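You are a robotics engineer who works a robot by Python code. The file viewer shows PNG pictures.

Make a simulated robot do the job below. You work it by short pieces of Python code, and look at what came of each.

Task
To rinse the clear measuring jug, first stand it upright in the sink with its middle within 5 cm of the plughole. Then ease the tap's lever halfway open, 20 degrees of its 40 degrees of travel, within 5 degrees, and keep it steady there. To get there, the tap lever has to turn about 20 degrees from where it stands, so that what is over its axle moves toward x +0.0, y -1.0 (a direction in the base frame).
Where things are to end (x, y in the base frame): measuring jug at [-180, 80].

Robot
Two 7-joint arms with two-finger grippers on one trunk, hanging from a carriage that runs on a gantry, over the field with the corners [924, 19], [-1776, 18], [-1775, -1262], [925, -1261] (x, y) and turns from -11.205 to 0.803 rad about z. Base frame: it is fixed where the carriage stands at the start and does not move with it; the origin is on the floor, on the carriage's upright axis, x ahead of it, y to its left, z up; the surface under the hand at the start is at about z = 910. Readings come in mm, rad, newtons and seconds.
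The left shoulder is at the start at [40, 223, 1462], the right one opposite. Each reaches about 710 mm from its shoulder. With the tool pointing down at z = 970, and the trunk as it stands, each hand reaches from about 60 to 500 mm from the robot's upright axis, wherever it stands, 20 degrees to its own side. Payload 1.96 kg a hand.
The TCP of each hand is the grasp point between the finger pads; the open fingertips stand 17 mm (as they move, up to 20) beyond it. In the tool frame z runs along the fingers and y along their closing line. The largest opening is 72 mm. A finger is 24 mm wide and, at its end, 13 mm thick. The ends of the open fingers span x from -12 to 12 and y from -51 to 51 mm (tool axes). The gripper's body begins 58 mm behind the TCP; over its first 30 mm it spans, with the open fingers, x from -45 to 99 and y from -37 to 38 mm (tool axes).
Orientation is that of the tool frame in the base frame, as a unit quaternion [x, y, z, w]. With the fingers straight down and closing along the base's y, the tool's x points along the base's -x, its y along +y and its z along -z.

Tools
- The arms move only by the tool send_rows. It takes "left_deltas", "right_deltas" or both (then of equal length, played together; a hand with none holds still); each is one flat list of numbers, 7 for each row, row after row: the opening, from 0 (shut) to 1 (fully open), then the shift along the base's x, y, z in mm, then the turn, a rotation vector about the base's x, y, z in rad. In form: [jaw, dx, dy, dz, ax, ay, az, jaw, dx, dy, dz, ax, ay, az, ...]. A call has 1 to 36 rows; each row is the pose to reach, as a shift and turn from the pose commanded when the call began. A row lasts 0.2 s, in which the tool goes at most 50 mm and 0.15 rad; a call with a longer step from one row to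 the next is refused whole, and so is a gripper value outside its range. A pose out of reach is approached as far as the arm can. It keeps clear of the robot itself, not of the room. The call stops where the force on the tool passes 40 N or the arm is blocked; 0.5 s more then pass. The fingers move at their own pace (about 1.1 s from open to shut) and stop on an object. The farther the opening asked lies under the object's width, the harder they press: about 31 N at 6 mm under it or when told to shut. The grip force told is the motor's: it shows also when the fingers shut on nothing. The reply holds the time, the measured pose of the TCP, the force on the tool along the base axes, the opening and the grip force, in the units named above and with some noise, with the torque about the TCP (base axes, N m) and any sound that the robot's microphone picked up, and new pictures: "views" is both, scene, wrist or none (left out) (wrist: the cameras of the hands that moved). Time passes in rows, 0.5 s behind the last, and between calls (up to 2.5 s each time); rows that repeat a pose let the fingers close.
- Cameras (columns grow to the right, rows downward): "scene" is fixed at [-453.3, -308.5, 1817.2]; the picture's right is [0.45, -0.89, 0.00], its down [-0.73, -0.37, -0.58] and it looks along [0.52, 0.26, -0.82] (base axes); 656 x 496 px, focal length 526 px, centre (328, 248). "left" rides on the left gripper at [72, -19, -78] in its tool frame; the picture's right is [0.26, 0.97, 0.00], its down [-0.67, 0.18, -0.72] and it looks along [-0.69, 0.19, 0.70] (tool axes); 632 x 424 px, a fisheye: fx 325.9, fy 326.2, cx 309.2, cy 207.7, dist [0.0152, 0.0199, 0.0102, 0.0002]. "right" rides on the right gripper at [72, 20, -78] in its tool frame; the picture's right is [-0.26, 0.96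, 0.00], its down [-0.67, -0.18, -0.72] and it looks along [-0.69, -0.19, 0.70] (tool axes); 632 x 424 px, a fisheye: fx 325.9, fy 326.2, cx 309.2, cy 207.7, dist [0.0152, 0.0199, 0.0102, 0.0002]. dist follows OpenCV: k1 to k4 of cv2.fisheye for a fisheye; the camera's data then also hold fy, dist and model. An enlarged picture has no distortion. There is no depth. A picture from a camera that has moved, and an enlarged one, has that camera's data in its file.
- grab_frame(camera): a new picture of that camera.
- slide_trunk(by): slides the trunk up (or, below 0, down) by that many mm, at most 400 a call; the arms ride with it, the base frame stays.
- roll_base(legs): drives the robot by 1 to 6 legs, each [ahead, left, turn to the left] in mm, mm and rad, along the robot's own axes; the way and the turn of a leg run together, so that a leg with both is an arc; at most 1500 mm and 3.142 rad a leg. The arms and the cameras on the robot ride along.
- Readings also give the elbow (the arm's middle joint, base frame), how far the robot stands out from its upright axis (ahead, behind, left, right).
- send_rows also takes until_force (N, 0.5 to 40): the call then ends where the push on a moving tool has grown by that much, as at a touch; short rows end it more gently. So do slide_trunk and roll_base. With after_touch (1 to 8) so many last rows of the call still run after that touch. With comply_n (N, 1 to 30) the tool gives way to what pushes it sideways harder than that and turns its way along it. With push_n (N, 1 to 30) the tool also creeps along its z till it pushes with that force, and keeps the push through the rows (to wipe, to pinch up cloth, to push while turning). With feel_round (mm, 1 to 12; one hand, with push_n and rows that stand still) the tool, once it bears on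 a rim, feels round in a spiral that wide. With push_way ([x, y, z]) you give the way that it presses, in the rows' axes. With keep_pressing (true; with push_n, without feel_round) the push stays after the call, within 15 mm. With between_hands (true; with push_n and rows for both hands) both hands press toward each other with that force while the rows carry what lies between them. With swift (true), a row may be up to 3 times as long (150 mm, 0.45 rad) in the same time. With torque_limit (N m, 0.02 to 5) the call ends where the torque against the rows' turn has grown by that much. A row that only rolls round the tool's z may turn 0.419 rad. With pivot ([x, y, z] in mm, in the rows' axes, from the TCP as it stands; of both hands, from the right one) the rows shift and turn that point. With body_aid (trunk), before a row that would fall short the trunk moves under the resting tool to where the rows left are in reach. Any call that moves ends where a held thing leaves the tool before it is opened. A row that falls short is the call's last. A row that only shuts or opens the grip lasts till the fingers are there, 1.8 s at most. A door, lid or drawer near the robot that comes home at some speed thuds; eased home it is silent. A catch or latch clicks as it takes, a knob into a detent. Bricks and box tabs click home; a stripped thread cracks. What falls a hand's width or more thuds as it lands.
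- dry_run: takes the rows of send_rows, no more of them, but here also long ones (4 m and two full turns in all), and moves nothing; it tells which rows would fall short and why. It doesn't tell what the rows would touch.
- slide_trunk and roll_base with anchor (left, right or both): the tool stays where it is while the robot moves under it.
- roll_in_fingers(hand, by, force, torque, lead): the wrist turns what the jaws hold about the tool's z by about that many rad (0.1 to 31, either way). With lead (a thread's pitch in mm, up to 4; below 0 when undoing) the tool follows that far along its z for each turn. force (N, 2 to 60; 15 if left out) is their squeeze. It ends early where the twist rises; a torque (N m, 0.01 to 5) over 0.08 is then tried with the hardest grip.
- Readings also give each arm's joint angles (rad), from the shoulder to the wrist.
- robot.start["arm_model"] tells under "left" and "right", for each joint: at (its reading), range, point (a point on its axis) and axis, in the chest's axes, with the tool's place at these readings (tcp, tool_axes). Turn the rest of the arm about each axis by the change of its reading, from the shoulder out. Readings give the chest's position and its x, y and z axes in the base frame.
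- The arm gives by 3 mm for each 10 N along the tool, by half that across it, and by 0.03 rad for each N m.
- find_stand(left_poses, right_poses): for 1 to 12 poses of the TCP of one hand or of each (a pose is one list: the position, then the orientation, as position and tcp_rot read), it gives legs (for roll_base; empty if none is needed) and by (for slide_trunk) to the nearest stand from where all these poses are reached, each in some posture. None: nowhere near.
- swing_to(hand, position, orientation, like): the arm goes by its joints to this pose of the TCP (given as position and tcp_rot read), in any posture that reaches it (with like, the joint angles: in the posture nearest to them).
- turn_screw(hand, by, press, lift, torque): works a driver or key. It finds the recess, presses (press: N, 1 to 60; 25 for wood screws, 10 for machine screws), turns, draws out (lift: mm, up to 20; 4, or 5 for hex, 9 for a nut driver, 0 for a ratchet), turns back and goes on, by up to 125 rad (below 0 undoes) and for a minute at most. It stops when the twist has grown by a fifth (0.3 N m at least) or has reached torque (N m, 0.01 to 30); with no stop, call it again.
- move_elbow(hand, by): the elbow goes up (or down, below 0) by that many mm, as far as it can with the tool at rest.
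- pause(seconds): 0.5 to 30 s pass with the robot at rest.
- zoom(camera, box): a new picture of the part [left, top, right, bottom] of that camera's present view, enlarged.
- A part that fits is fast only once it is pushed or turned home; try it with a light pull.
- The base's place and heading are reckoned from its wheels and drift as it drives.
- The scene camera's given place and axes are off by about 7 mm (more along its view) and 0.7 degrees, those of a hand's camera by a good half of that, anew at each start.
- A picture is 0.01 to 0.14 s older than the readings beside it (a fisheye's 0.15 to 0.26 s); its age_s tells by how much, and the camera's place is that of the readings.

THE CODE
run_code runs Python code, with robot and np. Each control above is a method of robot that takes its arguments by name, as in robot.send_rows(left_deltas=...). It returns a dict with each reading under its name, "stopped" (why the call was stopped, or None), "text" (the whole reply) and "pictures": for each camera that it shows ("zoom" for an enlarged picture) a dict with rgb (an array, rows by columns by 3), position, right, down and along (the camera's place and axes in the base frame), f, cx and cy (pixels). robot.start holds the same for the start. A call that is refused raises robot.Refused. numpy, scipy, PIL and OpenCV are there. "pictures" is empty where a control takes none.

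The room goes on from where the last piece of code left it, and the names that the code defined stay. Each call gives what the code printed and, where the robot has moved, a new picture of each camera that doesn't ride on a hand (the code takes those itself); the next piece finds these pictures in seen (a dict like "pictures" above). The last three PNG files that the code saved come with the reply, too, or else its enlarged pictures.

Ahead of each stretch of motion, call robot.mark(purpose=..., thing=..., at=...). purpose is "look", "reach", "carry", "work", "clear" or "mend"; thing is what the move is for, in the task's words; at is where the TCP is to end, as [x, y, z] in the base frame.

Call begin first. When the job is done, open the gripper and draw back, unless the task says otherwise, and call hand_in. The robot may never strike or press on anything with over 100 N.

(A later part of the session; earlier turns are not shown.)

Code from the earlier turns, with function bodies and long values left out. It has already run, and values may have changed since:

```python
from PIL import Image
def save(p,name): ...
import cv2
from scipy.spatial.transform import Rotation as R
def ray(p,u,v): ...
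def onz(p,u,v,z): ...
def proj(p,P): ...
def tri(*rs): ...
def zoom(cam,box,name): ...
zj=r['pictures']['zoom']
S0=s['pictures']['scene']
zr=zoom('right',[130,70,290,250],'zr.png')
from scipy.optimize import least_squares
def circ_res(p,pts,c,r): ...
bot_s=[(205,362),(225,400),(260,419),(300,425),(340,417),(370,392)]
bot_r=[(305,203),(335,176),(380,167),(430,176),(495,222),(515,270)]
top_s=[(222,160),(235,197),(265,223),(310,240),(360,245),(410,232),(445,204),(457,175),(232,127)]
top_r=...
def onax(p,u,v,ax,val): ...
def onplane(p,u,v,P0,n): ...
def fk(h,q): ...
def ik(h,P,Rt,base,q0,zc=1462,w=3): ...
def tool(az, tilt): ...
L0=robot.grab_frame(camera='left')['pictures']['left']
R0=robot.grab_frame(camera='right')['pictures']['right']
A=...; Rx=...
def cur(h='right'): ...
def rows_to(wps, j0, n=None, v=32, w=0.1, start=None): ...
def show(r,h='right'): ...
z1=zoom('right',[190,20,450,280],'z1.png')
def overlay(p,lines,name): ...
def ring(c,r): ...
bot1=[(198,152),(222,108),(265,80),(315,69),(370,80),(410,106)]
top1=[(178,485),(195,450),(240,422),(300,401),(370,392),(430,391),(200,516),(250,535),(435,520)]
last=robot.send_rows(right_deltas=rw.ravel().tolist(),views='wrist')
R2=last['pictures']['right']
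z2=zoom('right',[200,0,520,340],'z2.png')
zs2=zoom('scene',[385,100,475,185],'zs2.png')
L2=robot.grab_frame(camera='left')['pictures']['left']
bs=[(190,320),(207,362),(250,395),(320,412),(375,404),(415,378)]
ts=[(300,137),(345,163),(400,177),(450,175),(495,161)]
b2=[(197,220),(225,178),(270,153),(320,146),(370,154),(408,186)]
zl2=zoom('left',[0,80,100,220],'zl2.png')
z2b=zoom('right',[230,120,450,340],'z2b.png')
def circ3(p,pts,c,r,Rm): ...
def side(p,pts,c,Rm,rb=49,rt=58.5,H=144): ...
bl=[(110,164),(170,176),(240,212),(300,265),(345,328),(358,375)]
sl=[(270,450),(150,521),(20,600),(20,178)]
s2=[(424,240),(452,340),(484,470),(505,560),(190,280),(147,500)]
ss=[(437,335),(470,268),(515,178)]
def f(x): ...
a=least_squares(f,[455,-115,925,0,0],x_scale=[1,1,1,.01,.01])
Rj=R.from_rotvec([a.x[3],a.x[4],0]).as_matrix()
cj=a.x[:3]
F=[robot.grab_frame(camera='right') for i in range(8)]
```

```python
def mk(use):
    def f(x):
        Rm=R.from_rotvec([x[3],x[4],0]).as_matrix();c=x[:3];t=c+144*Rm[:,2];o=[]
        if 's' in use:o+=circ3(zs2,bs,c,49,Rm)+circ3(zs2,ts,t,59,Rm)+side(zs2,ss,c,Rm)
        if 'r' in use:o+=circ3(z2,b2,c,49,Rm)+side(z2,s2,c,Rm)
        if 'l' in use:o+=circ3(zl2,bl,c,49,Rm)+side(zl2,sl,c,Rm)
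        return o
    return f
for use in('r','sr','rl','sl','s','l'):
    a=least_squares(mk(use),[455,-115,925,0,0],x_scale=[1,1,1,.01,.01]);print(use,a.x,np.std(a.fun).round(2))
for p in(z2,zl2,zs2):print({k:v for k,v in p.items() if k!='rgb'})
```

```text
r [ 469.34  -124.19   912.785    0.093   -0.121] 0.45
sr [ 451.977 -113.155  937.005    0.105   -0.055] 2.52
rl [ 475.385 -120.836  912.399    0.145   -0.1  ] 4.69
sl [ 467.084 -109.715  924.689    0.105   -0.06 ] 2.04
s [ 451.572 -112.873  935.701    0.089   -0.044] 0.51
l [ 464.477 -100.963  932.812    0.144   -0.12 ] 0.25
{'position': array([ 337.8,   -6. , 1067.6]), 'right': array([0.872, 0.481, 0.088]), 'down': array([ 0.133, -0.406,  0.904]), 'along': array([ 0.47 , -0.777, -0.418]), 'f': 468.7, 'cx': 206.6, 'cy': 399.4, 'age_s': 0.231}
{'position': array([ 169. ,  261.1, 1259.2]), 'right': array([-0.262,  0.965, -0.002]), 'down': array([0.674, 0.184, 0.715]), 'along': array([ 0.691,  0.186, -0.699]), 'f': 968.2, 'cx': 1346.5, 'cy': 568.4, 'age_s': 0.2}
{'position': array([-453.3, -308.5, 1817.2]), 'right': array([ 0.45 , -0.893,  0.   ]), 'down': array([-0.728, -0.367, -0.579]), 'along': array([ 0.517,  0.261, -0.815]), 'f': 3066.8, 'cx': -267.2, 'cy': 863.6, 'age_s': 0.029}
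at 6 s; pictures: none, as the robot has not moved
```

```python
def jugmodel(x,rb=49,rt=59,H=144):
    Rm=R.from_rotvec([x[3],x[4],0]).as_matrix();c=np.array(x[:3]);th=np.linspace(0,2*np.pi,90)
    return [c+(Rm@np.stack([r*np.cos(th),r*np.sin(th),h+0*th])).T for r,h in((rb,0),(rt,H))]
def ov2(p,sets,pts,name,g=0.7):
    im=(255*(p['rgb']/255.)**g).astype(np.uint8).copy()
    for lines,col in zip(sets,[(255,0,0),(0,160,0),(0,0,255)]):
        for L in lines: cv2.polylines(im,[np.round(proj(p,L)*16).astype(np.int32)],False,col,1,cv2.LINE_AA,4)
    for q in pts: cv2.circle(im,(int(q[0]),int(q[1])),3,(255,255,0),1)
    Image.fromarray(im).save(name)
sets=[jugmodel([469.34,-124.19,912.8,.093,-.121]),jugmodel([451.57,-112.87,935.7,.089,-.044])]
ov2(z2,sets,b2+s2,'a.png');ov2(zs2,sets,bs+ts+ss,'b.png');ov2(zl2,sets,bl+sl,'c.png')
```

```text
at 6 s; pictures: a.png, b.png, c.png
```

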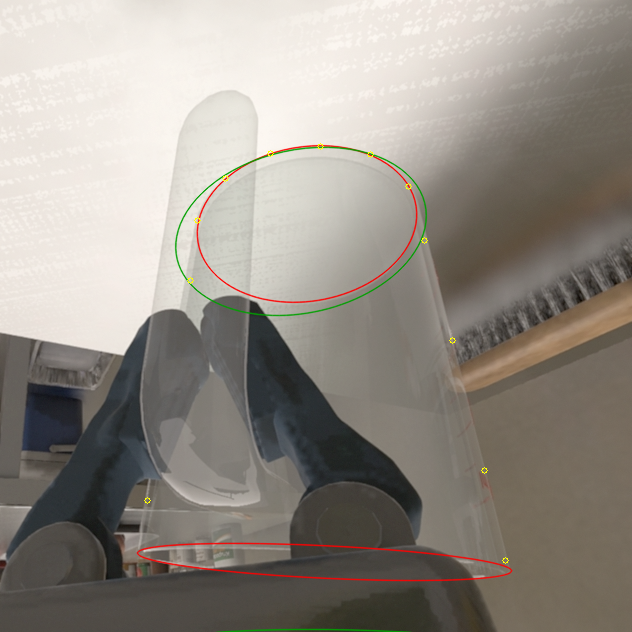

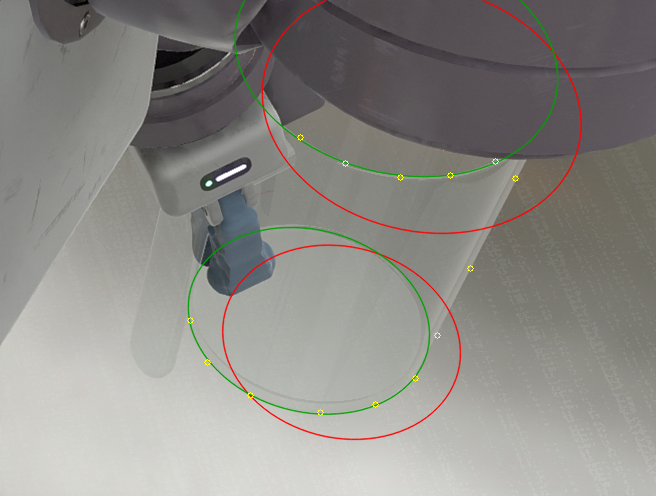

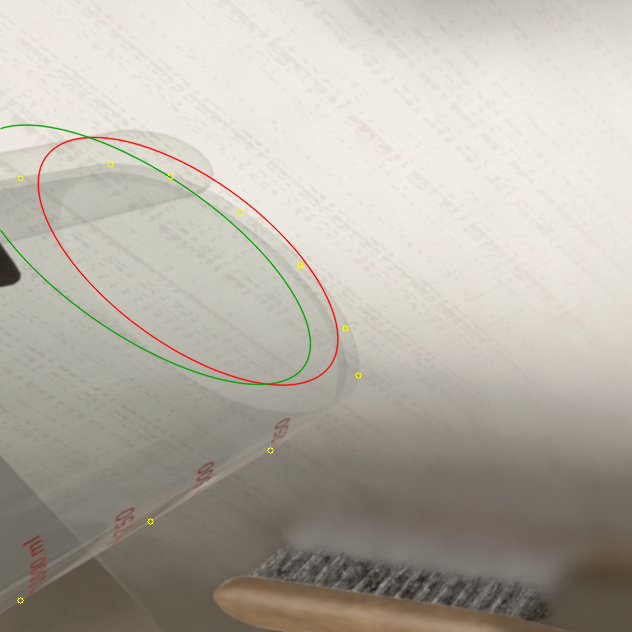

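```python
P,Rm=cur()
def intool(p,u,v,P,Rm,x=10):
    return Rm.T@(onplane(p,u,v,P+x*Rm[:,0],Rm[:,0])-P)
for q in[(140,385),(325,355),(222,190),(212,120),(160,85),(255,62),(478,487)]: print(q,intool(z2b,*q,P,Rm))
robot.mark(purpose='mend',thing='measuring jug',at=P.tolist())
rw=np.array([[j,0,0,0,0,0,0] for j in (0.18,0.26,0.34,0.42,0.5,0.6,0.72,0.86,1.0)])
last=robot.send_rows(right_deltas=rw.ravel().tolist(),views='wrist');show(last);print(last['text'][-300:])
z3=zoom('right',[200,0,540,340],'z3.png')
zs3=zoom('scene',[385,100,485,190],'zs3.png')
zl3=zoom('left',[0,80,100,220],'zl3.png')
```

```text
(140, 385) [ 10.     -5.863 -32.266]
(325, 355) [ 10.     11.645 -32.224]
(222, 190) [10.     2.088 -7.222]
(212, 120) [10.     0.81   6.173]
(160, 85) [10.    -6.51  16.415]
(255, 62) [10.     6.589 16.71 ]
(478, 487) [ 10.     22.063 -46.669]
stopped None t 9.9
  position [388.5, -86.8, 1019.1]
  tcp_rot [0.391, 0.903, -0.07, 0.162]
  ft_force [-0.2, 1.6, -1.5]
  wrist_torque [-0.03, 0.0, 0.01]
  opening 72.0
  grasp_force 0.0
  joint angles [1.435, -0.222, 0.618, 1.211, 0.908, 0.089, 0.815]
  elbow [284.0, -150.9, 1404.6]
 base [1.1, -0.1, 0.002] [0.2, 0.5, 1461.3]
.9, 1404.6]
right joints allow a turn about the tool's z of: [5.585, -4.014]
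trunk travel left (down, up): [-785.0, 55.0]
robot x, y, heading: [1.1, -0.1, 0.002]
stands out: [438.0, 94.0, 335.0, 284.0]
chest position: [0.2, 0.5, 1461.3]
chest axes: [[1.0, 0.0, 0.0], [0.0, 1.0, 0.0], [0.0, 0.0, 1.0]]
at 10 s; pictures: scene, z3.png, zs3.png, zl3.png
```

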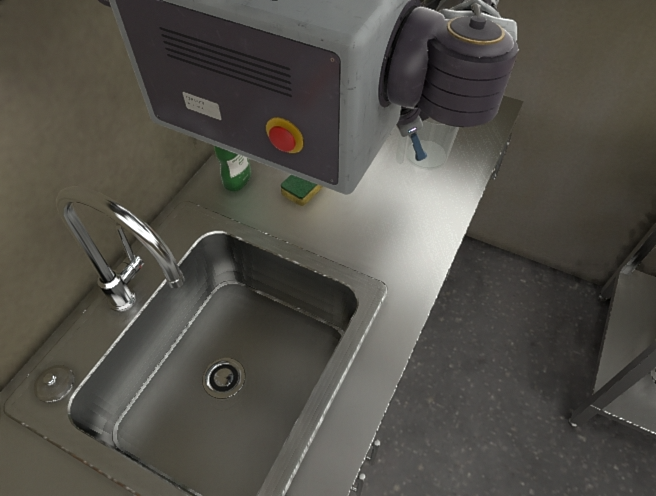

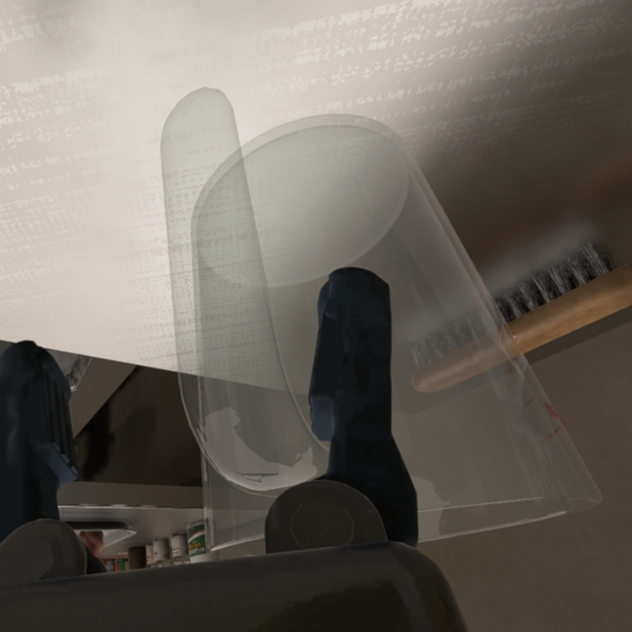

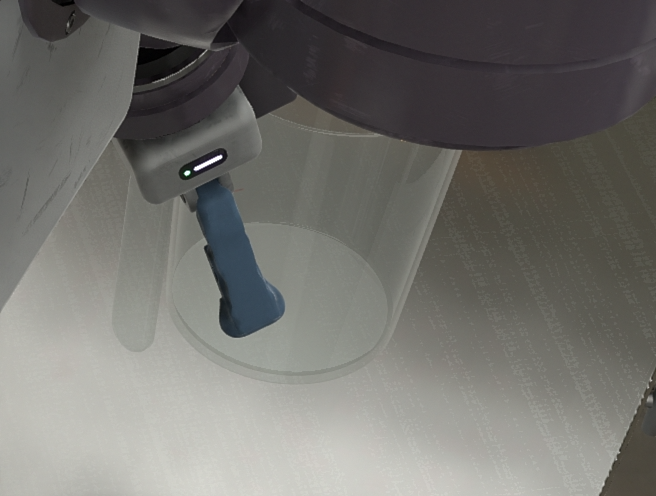

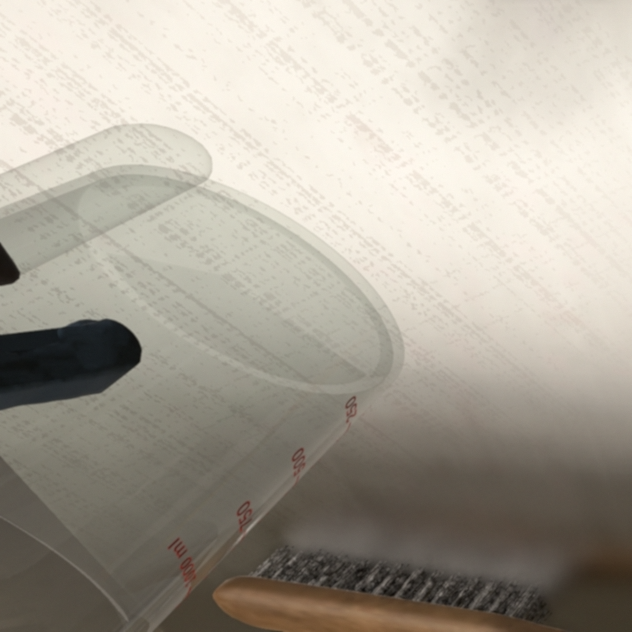

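```python
b3=[(192,215),(212,173),(260,134),(325,114),(375,120),(402,140)]
s3=[(440,200),(500,308),(560,420),(597,488),(194,300),(203,520)]
t3=[(565,513),(500,526),(430,539),(602,499),(207,549)]
bs3=[(170,305),(190,346),(230,373),(290,384),(345,374),(380,349)]
ts3=[(265,112),(300,127),(340,136),(370,137)]
ss3=[(400,300),(428,230),(459,155),(172,230)]
bl3=[(135,164),(200,177),(280,213),(345,262),(392,320),(404,360)]
sl3=[(350,423),(270,505),(170,607),(30,192)]
tl3=[(10,522),(60,555),(100,592),(125,620)]
def adj(p,e):
    q=dict(p);B=np.stack([p['right'],p['down'],p['along']],1);B2=B@R.from_rotvec(e[3:]).as_matrix()
    q['position']=np.array(p['position'])+B@e[:3];q['right'],q['down'],q['along']=B2.T;return q
def f(x,verbose=False):
    rb,rt,H,zc=x[:4];c1=np.r_[x[4:6],zc];c3=np.r_[x[6:8],zc+rb*np.hypot(x[8]+1e-4,x[9])]
    R3=R.from_rotvec([x[8],x[9],0]).as_matrix();c2=x[10:13];R2_=R.from_rotvec([x[13],x[14],0]).as_matrix()
    es,er,el=x[15:21],x[21:27],x[27:33];I=np.eye(3);o=[]
    for p,e,c,Rm,b,t,sd in[(zj,es,c1,I,bot_s,top_s,[]),(zr,er,c1,I,bot_r,top_r,[]),(z1,er,c1,I,bot1,top1,[]),
        (zs2,es,c2,R2_,bs,ts,ss),(z2,er,c2,R2_,b2,[],s2),(zl2,el,c2,R2_,bl,[],sl),
        (zs3,es,c3,R3,bs3,ts3,ss3),(z3,er,c3,R3,b3,t3[:3],s3),(zl3,el,c3,R3,bl3,tl3,sl3)]:
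        p=adj(p,e);r_=circ3(p,b,c,rb,Rm)+(circ3(p,t,c+H*Rm[:,2],rt,Rm) if t else [])+side(p,sd,c,Rm,rb,rt,H)
        if verbose:print(np.round(r_,1))
        o+=list(np.array(r_)/0.7)
    o+=list(es/np.array([5,5,8,.008,.008,.008]))+list(er/np.array([2.5,2.5,4,.004,.004,.004]))+list(el/np.array([2.5,2.5,4,.004,.004,.004]))+[(zc-910)/6]
    return o
x0=np.r_[49,59,144,910,450,-152,470,-115,0,0,467,-120,917,.1,-.1,np.zeros(18)]
xs=np.r_[np.ones(8),.01,.01,1,1,1,.01,.01,[1,1,1,.003,.003,.003]*3]
a=least_squares(f,x0,x_scale=xs,loss='soft_l1',max_nfev=40);f(a.x,True);x=a.x
print('dims',x[:4],'c1',x[4:6],'c3',x[6:10],'c2',x[10:15]);print(x[15:].reshape(3,6))
es,er,el=x[15:21],x[21:27],x[27:33]
print('handle end',tri(ray(adj(zs3,es),135,337),ray(adj(z3,er),200,112),ray(adj(zl3,el),172,158)))
print('handle end at start',tri(ray(adj(zj,es),147,358),ray(adj(zr,er),477,138),ray(adj(z1,er),259,20)))
P,Rm=cur();print('fingertips',proj(adj(zs3,es),[P+Rm@[0,k*44,15] for k in(-1,1)]),proj(adj(zl3,el),[P+Rm@[0,k*44,15] for k in(-1,1)]),proj(adj(z3,er),[P+Rm@[0,k*44,15] for k in(-1,1)]))
```

```text
[-1.2  0.4  0.  -0.3 -0.4 -0.3 -0.8  0.3  0.5 -0.   0.1 -0.7 -0.1  2.4
 -0.4]
[ 0.3  0.8 -0.  -0.3  0.4  0.8 -0.3  1.4  0.7 -0.7 -0.1  2.1  4.   0.3
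  0.8  0.9  0.7 -0.1]
[ 0.1  0.8  0.1 -0.4 -1.4  0.2 -0.6  0.4  0.4  0.5 -0.3 -0.2 -1.1 -0.5
 -0.5]
[ 2.1  3.6  2.7  1.2  0.7  0.4 -0.9 -0.1  0.1 -0.7 -1.6 -0.8 -1.3 -1.7]
[  0.1   0.1  -0.9  -3.3  -5.4  -8.6  -6.7  -7.4  -9.2 -10.5  -0.1   5.8]
[-5.9 -1.6  0.8  0.5  1.8  6.8  3.5 -0.  -2.8 -3.7]
[-2.3 -0.4  0.3 -0.2 -0.3  0.3 -0.7  0.   0.5  0.4 -0.1  0.1  0.7 -0.8]
[-0.9 -0.3  0.   0.5  1.2  1.7 -0.5 -0.3  0.5  2.2  2.   1.4  1.2 -0.6
  0.2]
[ 2.   0.2 -0.  -1.  -1.7 -0.3  0.2  0.2 -1.1  0.3 -0.4 -0.3 -0.4  2.5]
dims [ 49.069  59.32  143.308 911.811] c1 [ 444.586 -149.572] c3 [ 465.815 -104.075    0.023    0.03 ] c2 [ 458.15  -109.376  927.104    0.097   -0.058]
[[-0.302  7.052  5.281  0.005 -0.003  0.004]
 [-0.74   1.095 -8.567 -0.001 -0.002 -0.   ]
 [ 0.94  -1.411 -2.467  0.007  0.     0.001]]
handle end (array([386.191, -65.466, 948.954]), [np.float64(1.0244909490039587), np.float64(2.4667813779053662), np.float64(2.1433873831745887)])
handle end at start (array([384.077, -84.108, 941.283]), [np.float64(1.028890166522791), np.float64(0.6915030174303984), np.float64(1.5097852233129154)])
fingertips [[255.545 319.71 ]
 [172.194 171.859]] [[-330.952   88.853]
 [ 115.152  356.257]] [[ 46.525 370.602]
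 [352.243 304.823]]
at 10 s; pictures: none, as the robot has not moved
```

```python
o,d=ray(R2,372,47);print(proj(z2,o+200*d));o,d=ray(R2,322,16);print(proj(z2,o+200*d))
def f(x,verbose=False):
    rb,rt,H,zc=x[:4];c1=np.r_[x[4:6],zc];c3=np.r_[x[6:8],zc+x[10]]
    R3=R.from_rotvec([x[8],x[9],0]).as_matrix()
    es,er,el=x[15:21],x[21:27],x[27:33];I=np.eye(3);o=[]
    for p,e,c,Rm,b,t,sd in[(zj,es,c1,I,bot_s,top_s,[]),(zr,er,c1,I,bot_r,top_r,[]),(z1,er,c1,I,bot1,top1,[]),
        (zs3,es,c3,R3,bs3,ts3,ss3),(z3,er,c3,R3,b3,t3[:3],s3),(zl3,el,c3,R3,bl3,tl3,sl3)]:
        p=adj(p,e);r_=circ3(p,b,c,rb,Rm)+(circ3(p,t,c+H*Rm[:,2],rt,Rm) if t else [])+side(p,sd,c,Rm,rb,rt,H)
        if verbose:print(np.round(r_,1))
        o+=list(np.array(r_)/0.7)
    o+=list(es/np.array([5,5,8,.008,.008,.008]))+list(er/np.array([2.5,2.5,4,.004,.004,.004]))+list(el/np.array([2.5,2.5,4,.004,.004,.004]))+[(zc-910)/6]+list(x[11:15])
    return o
x0=np.r_[49,59,144,910,450,-152,470,-115,0,0,0,0,0,0,0,np.zeros(18)]
a=least_squares(f,x0,x_scale=xs,loss='soft_l1',max_nfev=40);f(a.x,True);x=a.x
print('dims',x[:4],'c1',x[4:6],'c3',x[6:11]);print(x[15:].reshape(3,6))
es,er,el=x[15:21],x[21:27],x[27:33]
print('handle end',tri(ray(adj(zs3,es),135,337),ray(adj(z3,er),200,112),ray(adj(zl3,el),172,158)))
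print('handle end at start',tri(ray(adj(zj,es),147,358),ray(adj(zr,er),477,138),ray(adj(z1,er),259,20)))
z3b=zoom('right',[200,0,540,340],'z3.png')
zs3b=zoom('scene',[385,100,485,190],'zs3.png')
print(np.abs(z3b['rgb'].astype(int)-z3['rgb']).mean(),np.abs(zs3b['rgb'].astype(int)-zs3['rgb']).mean())
```

```text
[[305.68  146.034]]
[[227.263  90.028]]
[-1.   0.8  0.5  0.  -0.4 -0.8 -0.5  0.5  0.5 -0.2 -0.2 -1.2 -0.8  1.8
 -0.2]
[ 0.   0.7  0.1 -0.2  0.3  0.4 -0.7  1.2  0.6 -0.8 -0.6  1.7  3.5 -0.3
  0.3  0.4  0.5 -0.3]
[-0.1  0.7  0.  -0.6 -1.7 -0.3 -0.7  0.4  0.3  0.4 -0.5 -0.5 -1.3 -0.7
 -0.7]
[-1.8  0.4  1.1  0.4  0.   0.1 -1.  -0.3  0.2  0.  -0.7 -0.4  0.3 -0.6]
[-0.2  0.1  0.1 -0.1 -0.   0.  -0.2 -0.1  0.6  1.   0.7  0.1 -0.1  0.
  0.8]
[ 0.2 -0.3  0.2 -0.5 -0.6  1.2  0.3  0.3 -1.   0.5  0.2  0.  -0.2  1.1]
dims [ 49.523  59.622 142.957 912.269] c1 [ 444.61  -149.473] c3 [ 466.759 -103.782    0.021    0.026    1.324]
[[-0.323  5.876  1.737  0.003 -0.004  0.002]
 [-1.066  1.376 -8.455  0.001 -0.001  0.   ]
 [ 0.643 -1.845 -0.952  0.002  0.001  0.003]]
handle end (array([386.959, -65.072, 947.908]), [np.float64(1.0822554963110524), np.float64(1.5188318207452687), np.float64(2.002490590066151)])
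handle end at start (array([383.752, -83.938, 941.304]), [np.float64(1.3916092148659398), np.float64(0.613202611989411), np.float64(1.744534920078188)])
8.278499372429632 0.8533440286519801
at 10 s; pictures: z3.png, zs3.png
```

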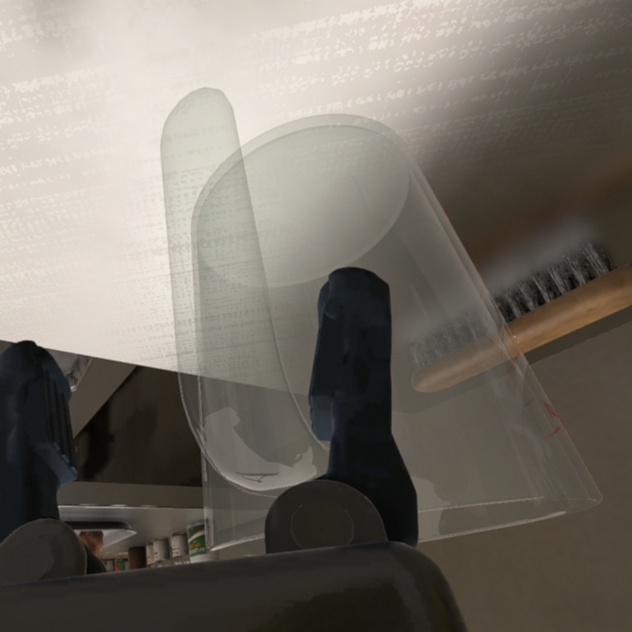

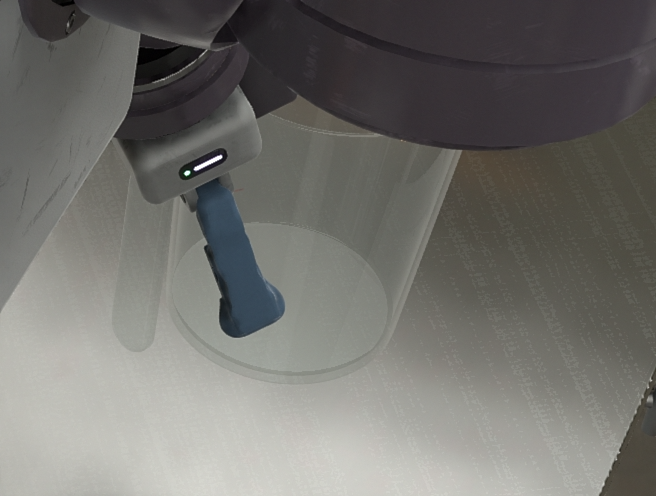

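```python
def rimtool(az,lean):
    a=np.radians(az);t=np.radians(lean);o=np.array([np.cos(a),np.sin(a),0])
    z=-o*np.sin(t)+np.array([0,0,-1.])*np.cos(t);x=np.array([np.sin(a),-np.cos(a),0]);return np.stack([x,np.cross(z,x),z],1)
J3=np.array([466.8,-103.8,0]);az=200;o_=np.array([np.cos(np.radians(az)),np.sin(np.radians(az)),0])
Rr=rimtool(az,16);G2=J3+57.5*o_+[0,0,1031]
P,Rm=cur()
pre=G2-68*Rr[:,2]
rw=rows_to([(P+8*Rm[:,1]-18*Rm[:,2],Rm,1.0),(P+9*Rm[:,1]-72*Rm[:,2],Rm,1.0),(pre,Rr,0.65)],1.0,v=22,w=0.1)
print(len(rw),pre,robot.dry_run(right_deltas=rw.ravel().tolist())['text'])
robot.mark(purpose='mend',thing='measuring jug',at=G2.tolist())
last=robot.send_rows(right_deltas=rw.ravel().tolist(),views='wrist');show(last)
R4=last['pictures']['right'];save(R4,'r4.png')
z4=zoom('right',[230,0,550,320],'z4.png')
zs4=zoom('scene',[385,90,485,190],'zs4.png')
zl4=zoom('left',[0,80,140,220],'zl4.png')
```

```text
13 [ 395.155 -129.877 1096.366] every row is in reach
stopped None t 13.3
  position [395.3, -131.1, 1096.5]
  tcp_rot [0.569, 0.811, 0.113, 0.078]
  ft_force [-0.3, 0.3, -0.3]
  wrist_torque [0.0, 0.02, 0.01]
  opening 45.6
  grasp_force 0.1
  joint angles [1.695, 0.36, 0.777, 1.761, 0.66, 0.244, 0.981]
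  elbow [291.3, -293.8, 1473.5]
 base [1.1, -0.1, 0.002] [0.2, 0.5, 1461.3]
at 13 s; pictures: scene, z4.png, zs4.png, zl4.png
```

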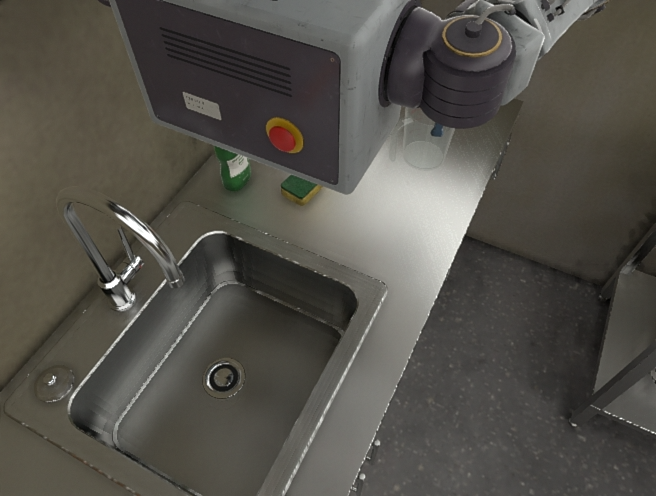

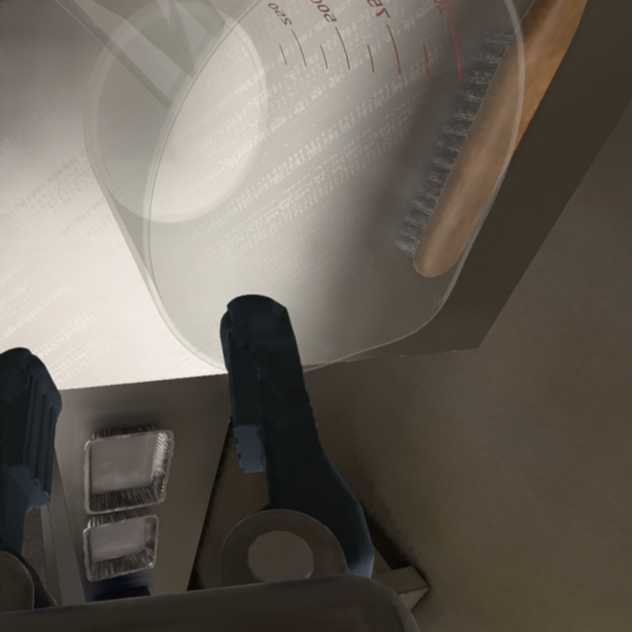

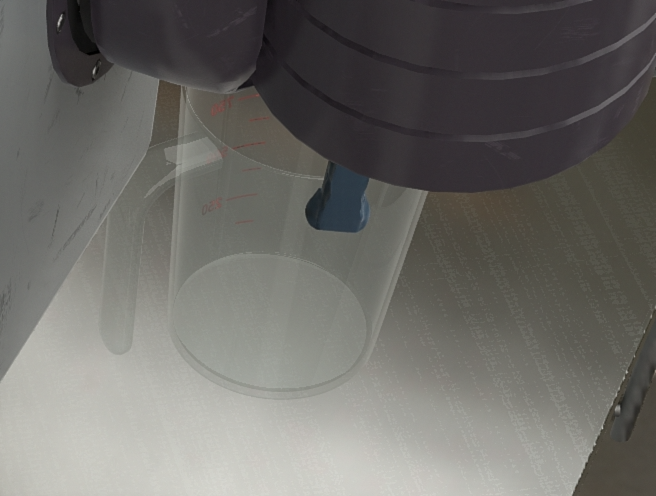

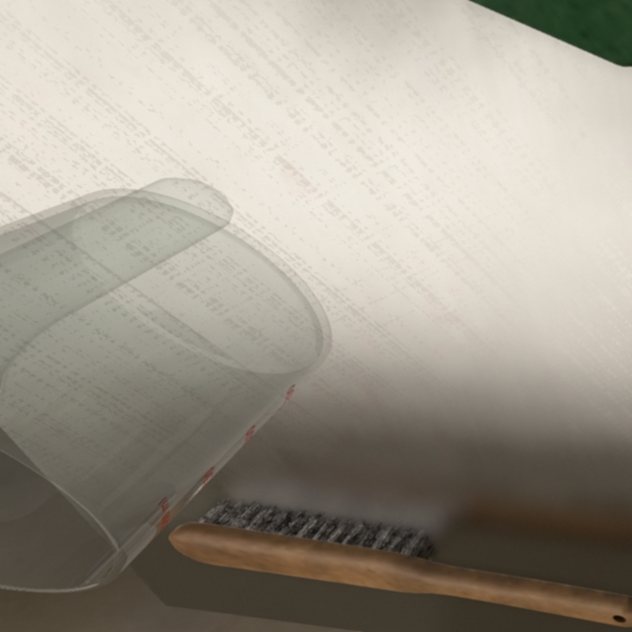

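```python
t4=[(230,29),(185,90),(155,165),(145,235),(155,300),(185,348),(222,370),(330,363),(470,247),(505,170),(524,90),(517,15)]
b4=[(83,130),(88,85),(110,42),(88,170)]
bs4=[(169,325),(187,364),(225,390),(275,400),(325,392),(362,366)]
ts4=[(185,95),(205,130),(245,160),(300,176)]
bl4=[(110,188),(255,236),(300,277),(331,335)]
tl4=[(30,466),(75,497),(110,537),(40,593)]
def f(x,verbose=False):
    rb,rt,H,zc=x[:4];c1=np.r_[x[4:6],zc];c3=np.r_[x[6:8],zc+x[10]];c4=np.r_[x[11:13],zc]
    R3=R.from_rotvec([x[8],x[9],0]).as_matrix()
    es,er,el=x[15:21],x[21:27],x[27:33];I=np.eye(3);o=[]
    for p,e,c,Rm,b,t,sd in[(zj,es,c1,I,bot_s,top_s,[]),(zr,er,c1,I,bot_r,top_r,[]),(z1,er,c1,I,bot1,top1,[]),
        (zs3,es,c3,R3,bs3,ts3,ss3),(z3,er,c3,R3,b3,t3[:3],s3),(zl3,el,c3,R3,bl3,tl3,sl3),
        (zs4,es,c4,I,bs4,ts4,[]),(z4,er,c4,I,b4,t4,[]),(zl4,el,c4,I,bl4,tl4,[])]:
        p=adj(p,e);r_=circ3(p,b,c,rb,Rm)+(circ3(p,t,c+H*Rm[:,2],rt,Rm) if t else [])+side(p,sd,c,Rm,rb,rt,H)
        if verbose:print(np.round(r_,1))
        o+=list(np.array(r_)/0.7)
    o+=list(es/np.array([5,5,8,.008,.008,.008]))+list(er/np.array([2.5,2.5,4,.004,.004,.004]))+list(el/np.array([2.5,2.5,4,.004,.004,.004]))+[(zc-910)/6]+list(x[13:15])
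    return o
x0=x.copy();x0[11:13]=[466,-103]
a=least_squares(f,x0,x_scale=xs,loss='soft_l1',max_nfev=30);f(a.x,True);x=a.x
print('dims',x[:4],'c1',x[4:6],'c3',x[6:11],'c4',x[11:13]);print(x[15:].reshape(3,6))
es,er,el=x[15:21].copy(),x[21:27].copy(),x[27:33].copy()
print('handle end',tri(ray(adj(zs4,es),117,340),ray(adj(zl4,el),195,205)))
P,Rm=cur()
overlay(adj(z4,er),[ring(np.r_[x[11:13],x[2]+x[3]],x[1]),ring(np.r_[x[11:13],x[3]],x[0]),[P,G2],[G2]],'o.png')
```

```text
[-1.6  0.3  0.  -0.4 -0.6 -0.7 -0.1  0.9  0.9  0.1  0.  -1.  -0.6  2.1
 -0.1]
[-0.3  0.5 -0.1 -0.4  0.2  0.3 -0.5  1.5  0.9 -0.5 -0.7  1.4  3.1 -0.4
  0.3  0.6  0.7 -0.1]
[-0.2  0.6 -0.2 -0.8 -1.9 -0.5  0.   0.8  0.5  0.4 -0.7 -0.7 -0.9 -0.6
 -0.7]
[-1.7  0.5  1.2  0.4  0.  -0.1 -1.2 -0.4  0.2  0.2 -0.9 -0.3  0.6 -0.7]
[ 0.   0.3  0.1 -0.1  0.1  0.3  0.1 -0.2  0.3  1.1  0.7 -0.1 -0.3  0.3
  1.2]
[-0.1 -0.6 -0.2 -0.8 -0.9  0.8  0.2  0.4 -0.7  1.1 -0.1 -0.1 -0.2  0.9]
[-0.5  0.5  0.9  0.5  0.  -0.3 -0.2 -0.4 -0.  -0.7]
[ 0.1  0.4 -0.2  1.8 -1.  -0.2 -0.3 -0.3 -0.1 -0.  -0.5 -1.   0.6 -0.6
  0.   0.5]
[ 0.3  1.6  0.2 -0.  -0.2  0.6 -0.5  0.4]
dims [ 49.917  59.527 143.967 911.282] c1 [ 444.527 -150.25 ] c3 [ 467.235 -104.89     0.015    0.018    1.719] c4 [463.461 -99.716]
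[[-1.075  5.306 -1.393  0.001 -0.003 -0.   ]
 [-2.435  2.582 -8.91   0.004  0.001  0.001]
 [-0.285 -1.378 -1.039  0.001  0.001  0.006]]
handle end (array([388.294, -47.684, 946.597]), [np.float64(1.8016046610232674), np.float64(1.8016046610231176)])
at 13 s; pictures: o.png
```

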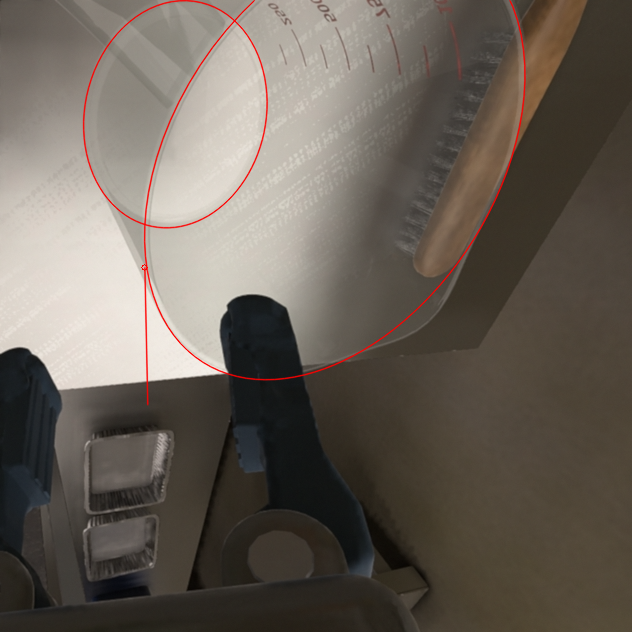

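```python
J4=np.array([463.5,-99.7,0]);G2=J4+58*o_+[0,0,1031]
robot.mark(purpose='reach',thing='measuring jug',at=G2.tolist())
rw=rows_to([(G2,Rr,0.4)],0.65,n=6)
c=rw[-1].copy();c[0]=0
rw=np.vstack([rw,c])
last=robot.send_rows(right_deltas=rw.ravel().tolist(),views='wrist');show(last)
R5=last['pictures']['right'];save(R5,'r5.png')
zs5=zoom('scene',[385,90,485,190],'zs5.png')
zl5=zoom('left',[0,80,140,220],'zl5.png')
m=[ring(J4+[0,0,911.3],49.9),ring(J4+[0,0,1055.3],59.5)]
overlay(adj(R5,er),m,'r5.png');overlay(adj(zs5,es),m,'zs5.png');overlay(adj(zl5,el),m,'zl5.png')
Pg,Rgm=cur()
```

```text
stopped None t 16.0
  position [407.5, -118.8, 1031.7]
  tcp_rot [0.569, 0.811, 0.113, 0.079]
  ft_force [0.7, 0.5, 0.4]
  wrist_torque [-0.04, 0.05, 0.03]
  opening 3.2
  grasp_force 28.0
  joint angles [1.492, 0.237, 0.737, 1.475, 0.545, 0.223, 0.904]
  elbow [293.6, -264.6, 1421.9]
 base [1.1, -0.1, 0.002] [0.2, 0.5, 1461.3]
at 16 s; pictures: scene, r5.png, zs5.png, zl5.png
```

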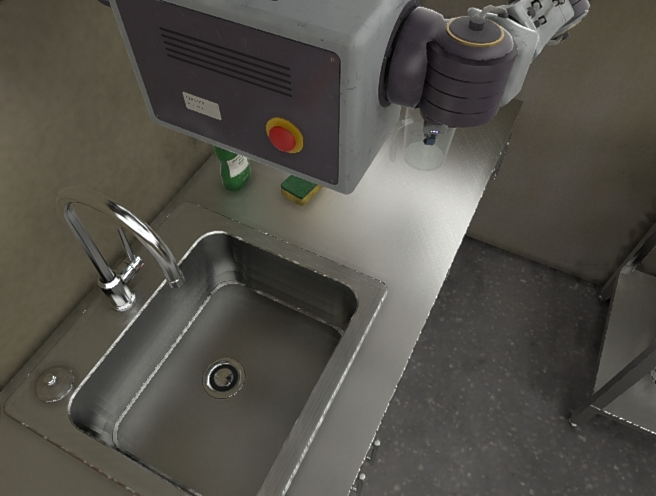

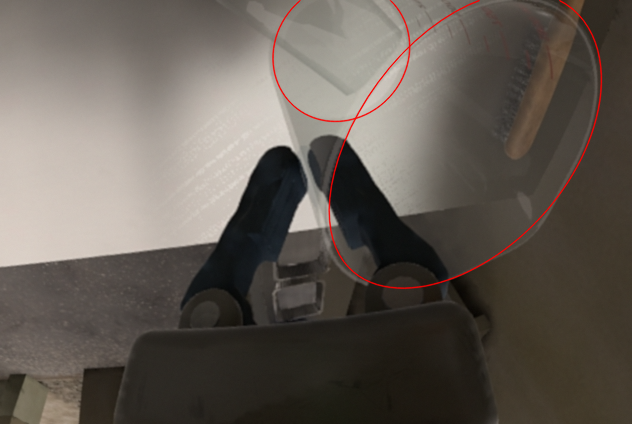

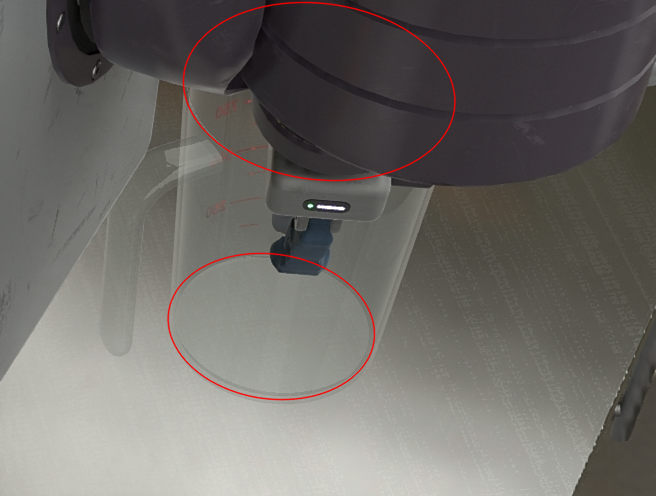

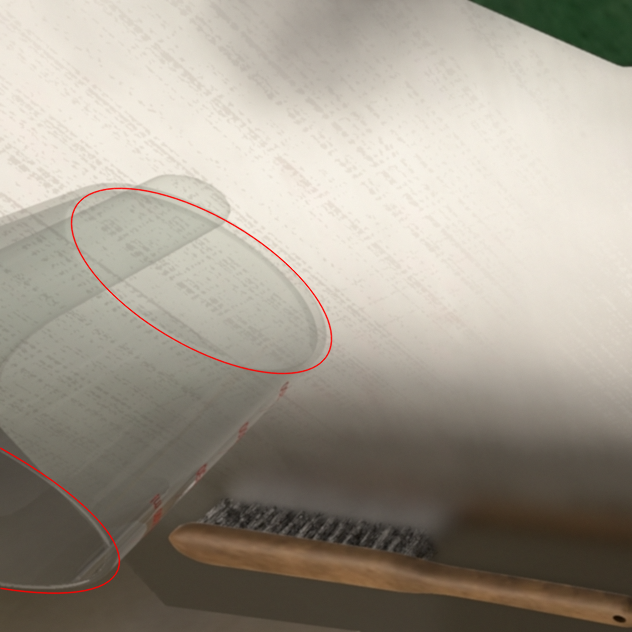

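```python
Sa=adj(S0,es)
print('table legs',onz(Sa,575,422,0),onz(Sa,605,298,0))
print('table top corner',onz(R0,143,320,850),onz(R0,0,185,850))
def arc(b,leg,n=20):
    out=[];x,y,h=b
    for i in range(n*10):
        hm=h+leg[2]/n/20;x+=(leg[0]*np.cos(hm)-leg[1]*np.sin(hm))/n/10;y+=(leg[0]*np.sin(hm)+leg[1]*np.cos(hm))/n/10;h+=leg[2]/n/10
        if i%10==9:out.append((x,y,h))
    return out
def legto(b,e):
    th=e[2]-b[2];d=np.array(e[:2])-b[:2];k=1 if abs(th)<1e-6 else (th/2)/np.sin(th/2);a=-(b[2]+th/2)
    return [k*(d[0]*np.cos(a)-d[1]*np.sin(a)),k*(d[0]*np.sin(a)+d[1]*np.cos(a)),th]
def W(b,p): return np.array([b[0]+p[0]*np.cos(b[2])-p[1]*np.sin(b[2]),b[1]+p[0]*np.sin(b[2])+p[1]*np.cos(b[2])])
for e in[(180,-190,-2.9),(150,-220,-3.1)]:
    lg=legto((1,0,0),e);print(e,lg)
    for b in arc((1,0,0),lg,10): print(np.round(b,2),'L',W(b,(238,281)).round(),'jug',W(b,(430,-110)).round(),'Relb',W(b,(290,-280)).round())
    q=np.array(last['right_joint angles'])
    for azw in (345,0):
        a=np.radians(azw);q1,er_,pts=ik('right',[-180+57*np.cos(a),80+57*np.sin(a),872],rimtool(azw,16),e,q);print(azw,q1,round(er_,1),pts[3],pts[5])
Rq=R.from_matrix(rimtool(0,16)).as_quat()
print(robot.find_stand(right_poses=[[-123,80,872]+Rq.tolist()]))
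```

```text
table legs [ 421.016 -810.129    0.   ] [ 970.54  -814.477    0.   ]
table top corner [1083.656 -830.021  850.   ] [ 401.922 -794.621  850.   ]
(180, -190, -2.9) [np.float64(307.00607886838435), np.float64(226.10779337992724), -2.9]
[34.53 17.88 -0.29] L [343. 219.] jug [ 415. -210.] Relb [ 232. -333.]
[71.77 25.42 -0.58] L [425. 130.] jug [ 371. -302.] Relb [ 161. -368.]
[109.61  21.99  -0.87] L [478.  21.] jug [ 303. -378.] Relb [  83. -380.]
[144.89   7.89  -1.16] L [498. -98.] jug [ 216. -430.] Relb [   4. -370.]
[174.67 -15.71  -1.45] L [ 482. -218.] jug [ 117. -456.] Relb [ -68. -337.]
[196.46 -46.84  -1.74] L [ 433. -329.] jug [  16. -452.] Relb [-128. -286.]
[208.43 -82.9   -2.03] L [ 355. -421.] jug [ -81. -420.] Relb [-171. -219.]
[ 209.59 -120.88   -2.32] L [ 253. -487.] jug [-164. -361.] Relb [-193. -143.]
[ 199.85 -157.6    -2.61] L [ 137. -520.] jug [-227. -281.] Relb [-192.  -63.]
[ 180.01 -190.01   -2.9 ] L [  16. -520.] jug [-264. -186.] Relb [-169.   12.]
345 [0.889 0.625 0.637 1.313 0.078 0.549 1.235] 0.0 [ -98.282  114.143 1305.362] [ -78.964   52.896 1038.334]
0 [ 0.901  0.647  0.516  1.301 -0.098  0.484  0.968] 0.1 [ -97.163  121.526 1308.844] [ -75.403   79.953 1038.335]
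(150, -220, -3.1) [np.float64(345.80360419237076), np.float64(223.85743005153319), -3.1]
[38.47 16.71 -0.31] L [351. 212.] jug [ 414. -219.] Relb [ 229. -338.]
[79.26 21.2  -0.62] L [436. 112.] jug [ 365. -318.] Relb [ 153. -375.]
[119.47  13.03  -0.93] L [487. -10.] jug [ 288. -397.] Relb [  68. -387.]
[155.27  -7.02  -1.24] L [ 498. -141.] jug [ 191. -449.] Relb [ -15. -372.]
[183.24 -37.03  -1.55] L [ 469. -269.] jug [  82. -469.] Relb [ -91. -333.]
[200.73 -74.15  -1.86] L [ 402. -382.] jug [ -27. -455.] Relb [-150. -272.]
[ 206.06 -114.83   -2.17] L [ 304. -470.] jug [-127. -408.] Relb [-189. -196.]
[ 198.73 -155.2    -2.48] L [ 184. -523.] jug [-208. -333.] Relb [-202. -112.]
[ 179.43 -191.41   -2.79] L [  53. -537.] jug [-262. -236.] Relb [-189.  -28.]
[ 150.01 -220.01   -3.1 ] L [ -76. -511.] jug [-284. -128.] Relb [-151.   48.]
345 [0.928 0.55  0.612 1.267 0.082 0.493 1.101] 0.0 [ -74.95   116.295 1305.519] [ -78.96    52.895 1038.339]
0 [ 0.942  0.575  0.503  1.249 -0.076  0.41   0.84 ] 0.1 [ -73.043  124.117 1309.404] [ -75.4     79.955 1038.34 ]
{'stopped': None, 'text': 'legs: []\nby: -200.0', 'legs': [], 'by': -200.0, 'pictures': {}}
at 16 s; pictures: scene
```

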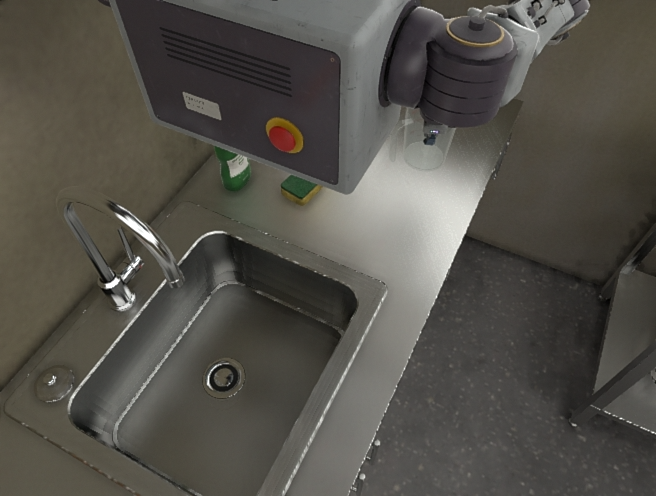

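```python
La,Ra=adj(L0,el),adj(R0,er)
print('spray base',onz(La,249,122,911),onz(Ra,512,65,911),'neck',tri(ray(La,218,256),ray(Ra,612,153)))
for z in(1130,1150,1170):print(onz(Ra,620,205,z),onz(Ra,616,102,z-40))
for e in[(250,-150,-3.3),(280,-120,-3.3),(260,-170,-3.5),(290,-60,-3.14)]:
    q=np.array(last['right_joint angles']);print(e,'jug at end',W(e,(420,-110)).round())
    for azw in (330,345,0):
        a=np.radians(azw);q1,er_,pts=ik('right',[-180+57*np.cos(a),80+57*np.sin(a),872],rimtool(azw,16),e,q);print('  ',azw,q1,round(er_,1),pts[3],pts[5])
    q2,e_,pts=ik('right',[-108,287,1045],tool(325,50),e,q1);print('   lever',q2,round(e_,1),pts[3],pts[5])
    q2,e_,pts=ik('right',A+Rx@[0,0,88],Rx@tool(325,50),e,q2);print('   open',q2,round(e_,1),pts[3],pts[5])
zz=zoom('left',[150,80,330,330],'zz.png')
```

```text
spray base [383.632 242.435 911.   ] [422.729 260.08  911.   ] neck (array([ 401.901,  245.71 , 1114.258]), [np.float64(12.550948106179904), np.float64(12.55094810617996)])
[ 478.41   288.023 1130.   ] [ 381.538  271.276 1090.   ]
[ 449.461  257.256 1150.   ] [ 367.437  248.019 1110.   ]
[ 420.512  226.49  1170.   ] [ 353.336  224.762 1130.   ]
(250, -150, -3.3) jug at end [-147.   25.]
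   330 [ 0.592 -0.09   2.277  0.217  0.149  0.565 -0.297] 5.9 [  81.933   57.39  1258.179] [ -84.993   28.405 1042.545]
   345 [ 0.801 -0.112  0.453  0.303  0.339 -0.12   1.272] 1.3 [  73.7     61.914 1264.695] [ -77.971   53.115 1039.245]
   0 [ 0.849  0.011  0.606  0.442  0.269 -0.07   0.874] 0.5 [  65.281   91.865 1272.465] [ -75.037   80.002 1038.644]
   lever [ 1.506  0.041 -0.221  1.578  0.253  0.844  0.641] 0.1 [  -6.299  133.584 1418.01 ] [   0.457  210.909 1156.109]
   open [ 1.289 -0.075  0.005  1.371  0.994  0.796  0.852] 0.1 [   3.701   95.051 1362.956] [   0.508  147.455 1118.2  ]
(280, -120, -3.3) jug at end [-117.   55.]
   330 [ 0.602 -0.165  2.424  0.21   0.033  0.613 -0.476] 26.8 [ 106.971   71.582 1264.392] [ -69.162   33.09  1057.04 ]
   345 [ 0.778 -0.242 -0.375  0.215  0.047 -0.333  2.097] 17.7 [ 108.564   79.793 1261.789] [ -65.886   55.639 1050.915]
   0 [ 0.788 -0.166 -0.114  0.217  0.046 -0.294  1.586] 13.6 [ 108.238   92.409 1260.796] [ -65.275   80.994 1048.079]
   lever [ 0.75   0.027 -0.291  0.055  0.434  0.026  0.623] 105.5 [ 122.053  145.971 1253.367] [ -67.957  208.107 1071.904]
   open [ 0.636 -0.157 -0.445  0.055  0.915  0.041  0.569] 66.3 [ 138.878   98.679 1238.537] [ -36.772  130.986 1058.055]
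(260, -170, -3.5) jug at end [-95.  80.]
   330 [ 0.608 -0.207  2.451  0.209  0.027  0.591 -0.684] 38.1 [ 124.809   42.806 1267.898] [ -59.356   30.78  1064.322]
   345 [ 0.796 -0.274 -0.354  0.212  0.025 -0.33   1.91 ] 31.0 [ 126.681   52.258 1265.977] [ -54.954   53.666 1059.792]
   0 [ 0.81  -0.202 -0.109  0.212  0.019 -0.317  1.418] 29.4 [ 127.579   64.661 1265.555] [ -52.796   78.33  1058.703]
   lever [ 0.849  0.047 -0.288  0.055  0.178  0.019  0.459] 77.6 [ 141.475  133.845 1270.297] [ -52.588  228.995 1101.904]
   open [ 0.693 -0.152 -0.602  0.055  0.727  0.036  0.565] 52.4 [ 153.272   82.359 1247.329] [ -31.448  142.01  1072.132]
(290, -60, -3.14) jug at end [-130.   49.]
   330 [ 0.594 -0.162  2.374  0.21   0.036  0.65  -0.275] 21.3 [  90.93   101.295 1262.647] [ -74.301   34.738 1053.446]
   345 [ 0.585 -0.116  2.381  0.213  0.095  0.56  -0.513] 10.3 [  91.143  113.106 1259.222] [ -71.618   55.569 1045.711]
   0 [ 0.778 -0.174 -0.008  0.24   0.153 -0.26   1.623] 4.1 [  89.359  117.547 1259.591] [ -72.518   80.984 1041.314]
   lever [ 1.367 -0.381 -0.453  1.656  0.513  0.629  1.387] 0.1 [  13.498   76.541 1387.73 ] [   0.458  210.92  1156.108]
   open [ 1.223 -0.381 -0.232  1.387  1.025  0.382  1.214] 0.1 [  29.373   71.206 1353.304] [   0.533  147.444 1118.205]
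at 16 s; pictures: zz.png
```

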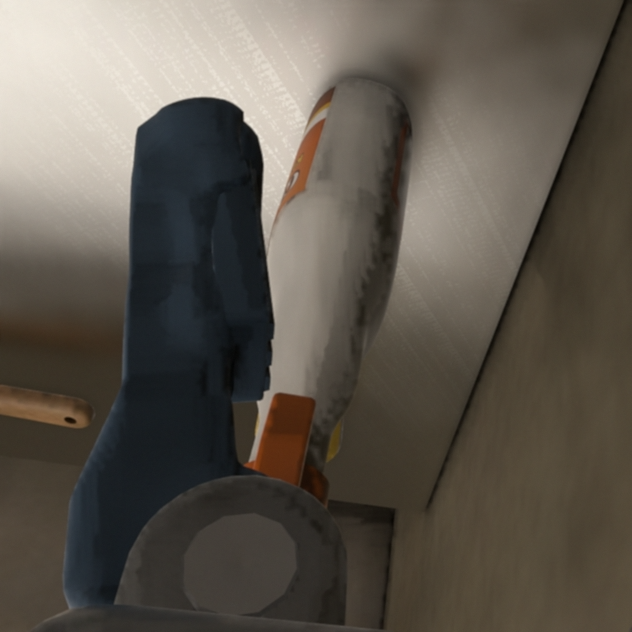

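```python
for e in[(175,-185,-3.2),(190,-170,-3.2)]:
    q=np.array(last['right_joint angles']);print(e,'jug at end',W(e,(461,-101)).round())
    for azw in (345,0):
        a=np.radians(azw);q1,er_,pts=ik('right',[-180+57*np.cos(a),80+57*np.sin(a),872],rimtool(azw,16),e,q,zc=1506);print('  ',azw,q1,round(er_,1),pts[3],pts[5])
    q2,e_,pts=ik('right',[-108,287,1045],tool(325,50),e,q,zc=1506);print('   lever',q2,round(e_,1),pts[3],pts[5])
    q2,e_,pts=ik('right',A+Rx@[0,0,88],Rx@tool(325,50),e,q2,zc=1506);print('   open',q2,round(e_,1),pts[3],pts[5])
robot.mark(purpose='carry',thing='measuring jug',at=[-123,80,875])
last=robot.slide_trunk(by=45);show(last)
P,Rm=cur();d=P-Pg
m=[ring(J4+d+[-2,-2,911.3],49.9),ring(J4+d+[-2,-2,1055.3],59.5)]
R6=robot.grab_frame(camera='right')['pictures']['right']
zs6=zoom('scene',[385,80,485,180],'zs6.png')
zl6=zoom('left',[0,80,140,220],'zl6.png')
overlay(adj(R6,er),m,'r6.png');overlay(adj(zs6,es),m,'zs6.png');overlay(adj(zl6,el),m,'zl6.png')
```

```text
(175, -185, -3.2) jug at end [-279.  -57.]
   345 [0.731 0.226 0.738 0.696 0.196 0.245 1.054] 0.1 [  -6.377   88.863 1300.039] [ -78.878   52.908 1038.451]
   0 [0.748 0.269 0.627 0.713 0.062 0.172 0.855] 0.2 [  -5.862  102.192 1303.296] [ -75.319   79.958 1038.452]
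   lever [ 1.238  0.191 -0.324  1.568  0.219  1.089  0.785] 0.1 [ -79.754  111.158 1397.934] [   0.496  210.853 1156.15 ]
   open [1.05  0.27  0.204 1.344 1.072 1.142 0.857] 0.1 [ -53.398  115.674 1356.578] [   0.49   147.493 1118.185]
(190, -170, -3.2) jug at end [-264.  -42.]
   345 [0.708 0.152 0.763 0.572 0.238 0.188 1.048] 0.2 [  10.308   83.994 1295.054] [ -78.823   52.922 1038.517]
   0 [0.732 0.206 0.649 0.617 0.107 0.125 0.862] 0.2 [   9.159  100.581 1298.884] [ -75.279   79.965 1038.498]
   lever [ 1.275  0.192 -0.257  1.568  0.256  1.059  0.743] 0.1 [ -68.766  124.999 1406.005] [   0.496  210.859 1156.158]
   open [1.059 0.201 0.188 1.319 1.105 1.07  0.89 ] 0.1 [ -43.983  113.696 1356.54 ] [   0.49   147.48  1118.187]
stopped None t 17.1
  position [408.5, -118.2, 1075.2]
  tcp_rot [0.57, 0.81, 0.116, 0.08]
  ft_force [-0.3, -0.6, -1.3]
  wrist_torque [-0.04, 0.07, 0.01]
  opening 3.2
  grasp_force 28.2
  joint angles [1.48, 0.246, 0.75, 1.47, 0.546, 0.232, 0.888]
  elbow [293.6, -264.6, 1461.9]
 base [1.1, -0.1, 0.002] [0.8, 1.3, 1504.9]
at 17 s; pictures: scene, r6.png, zs6.png, zl6.png
```

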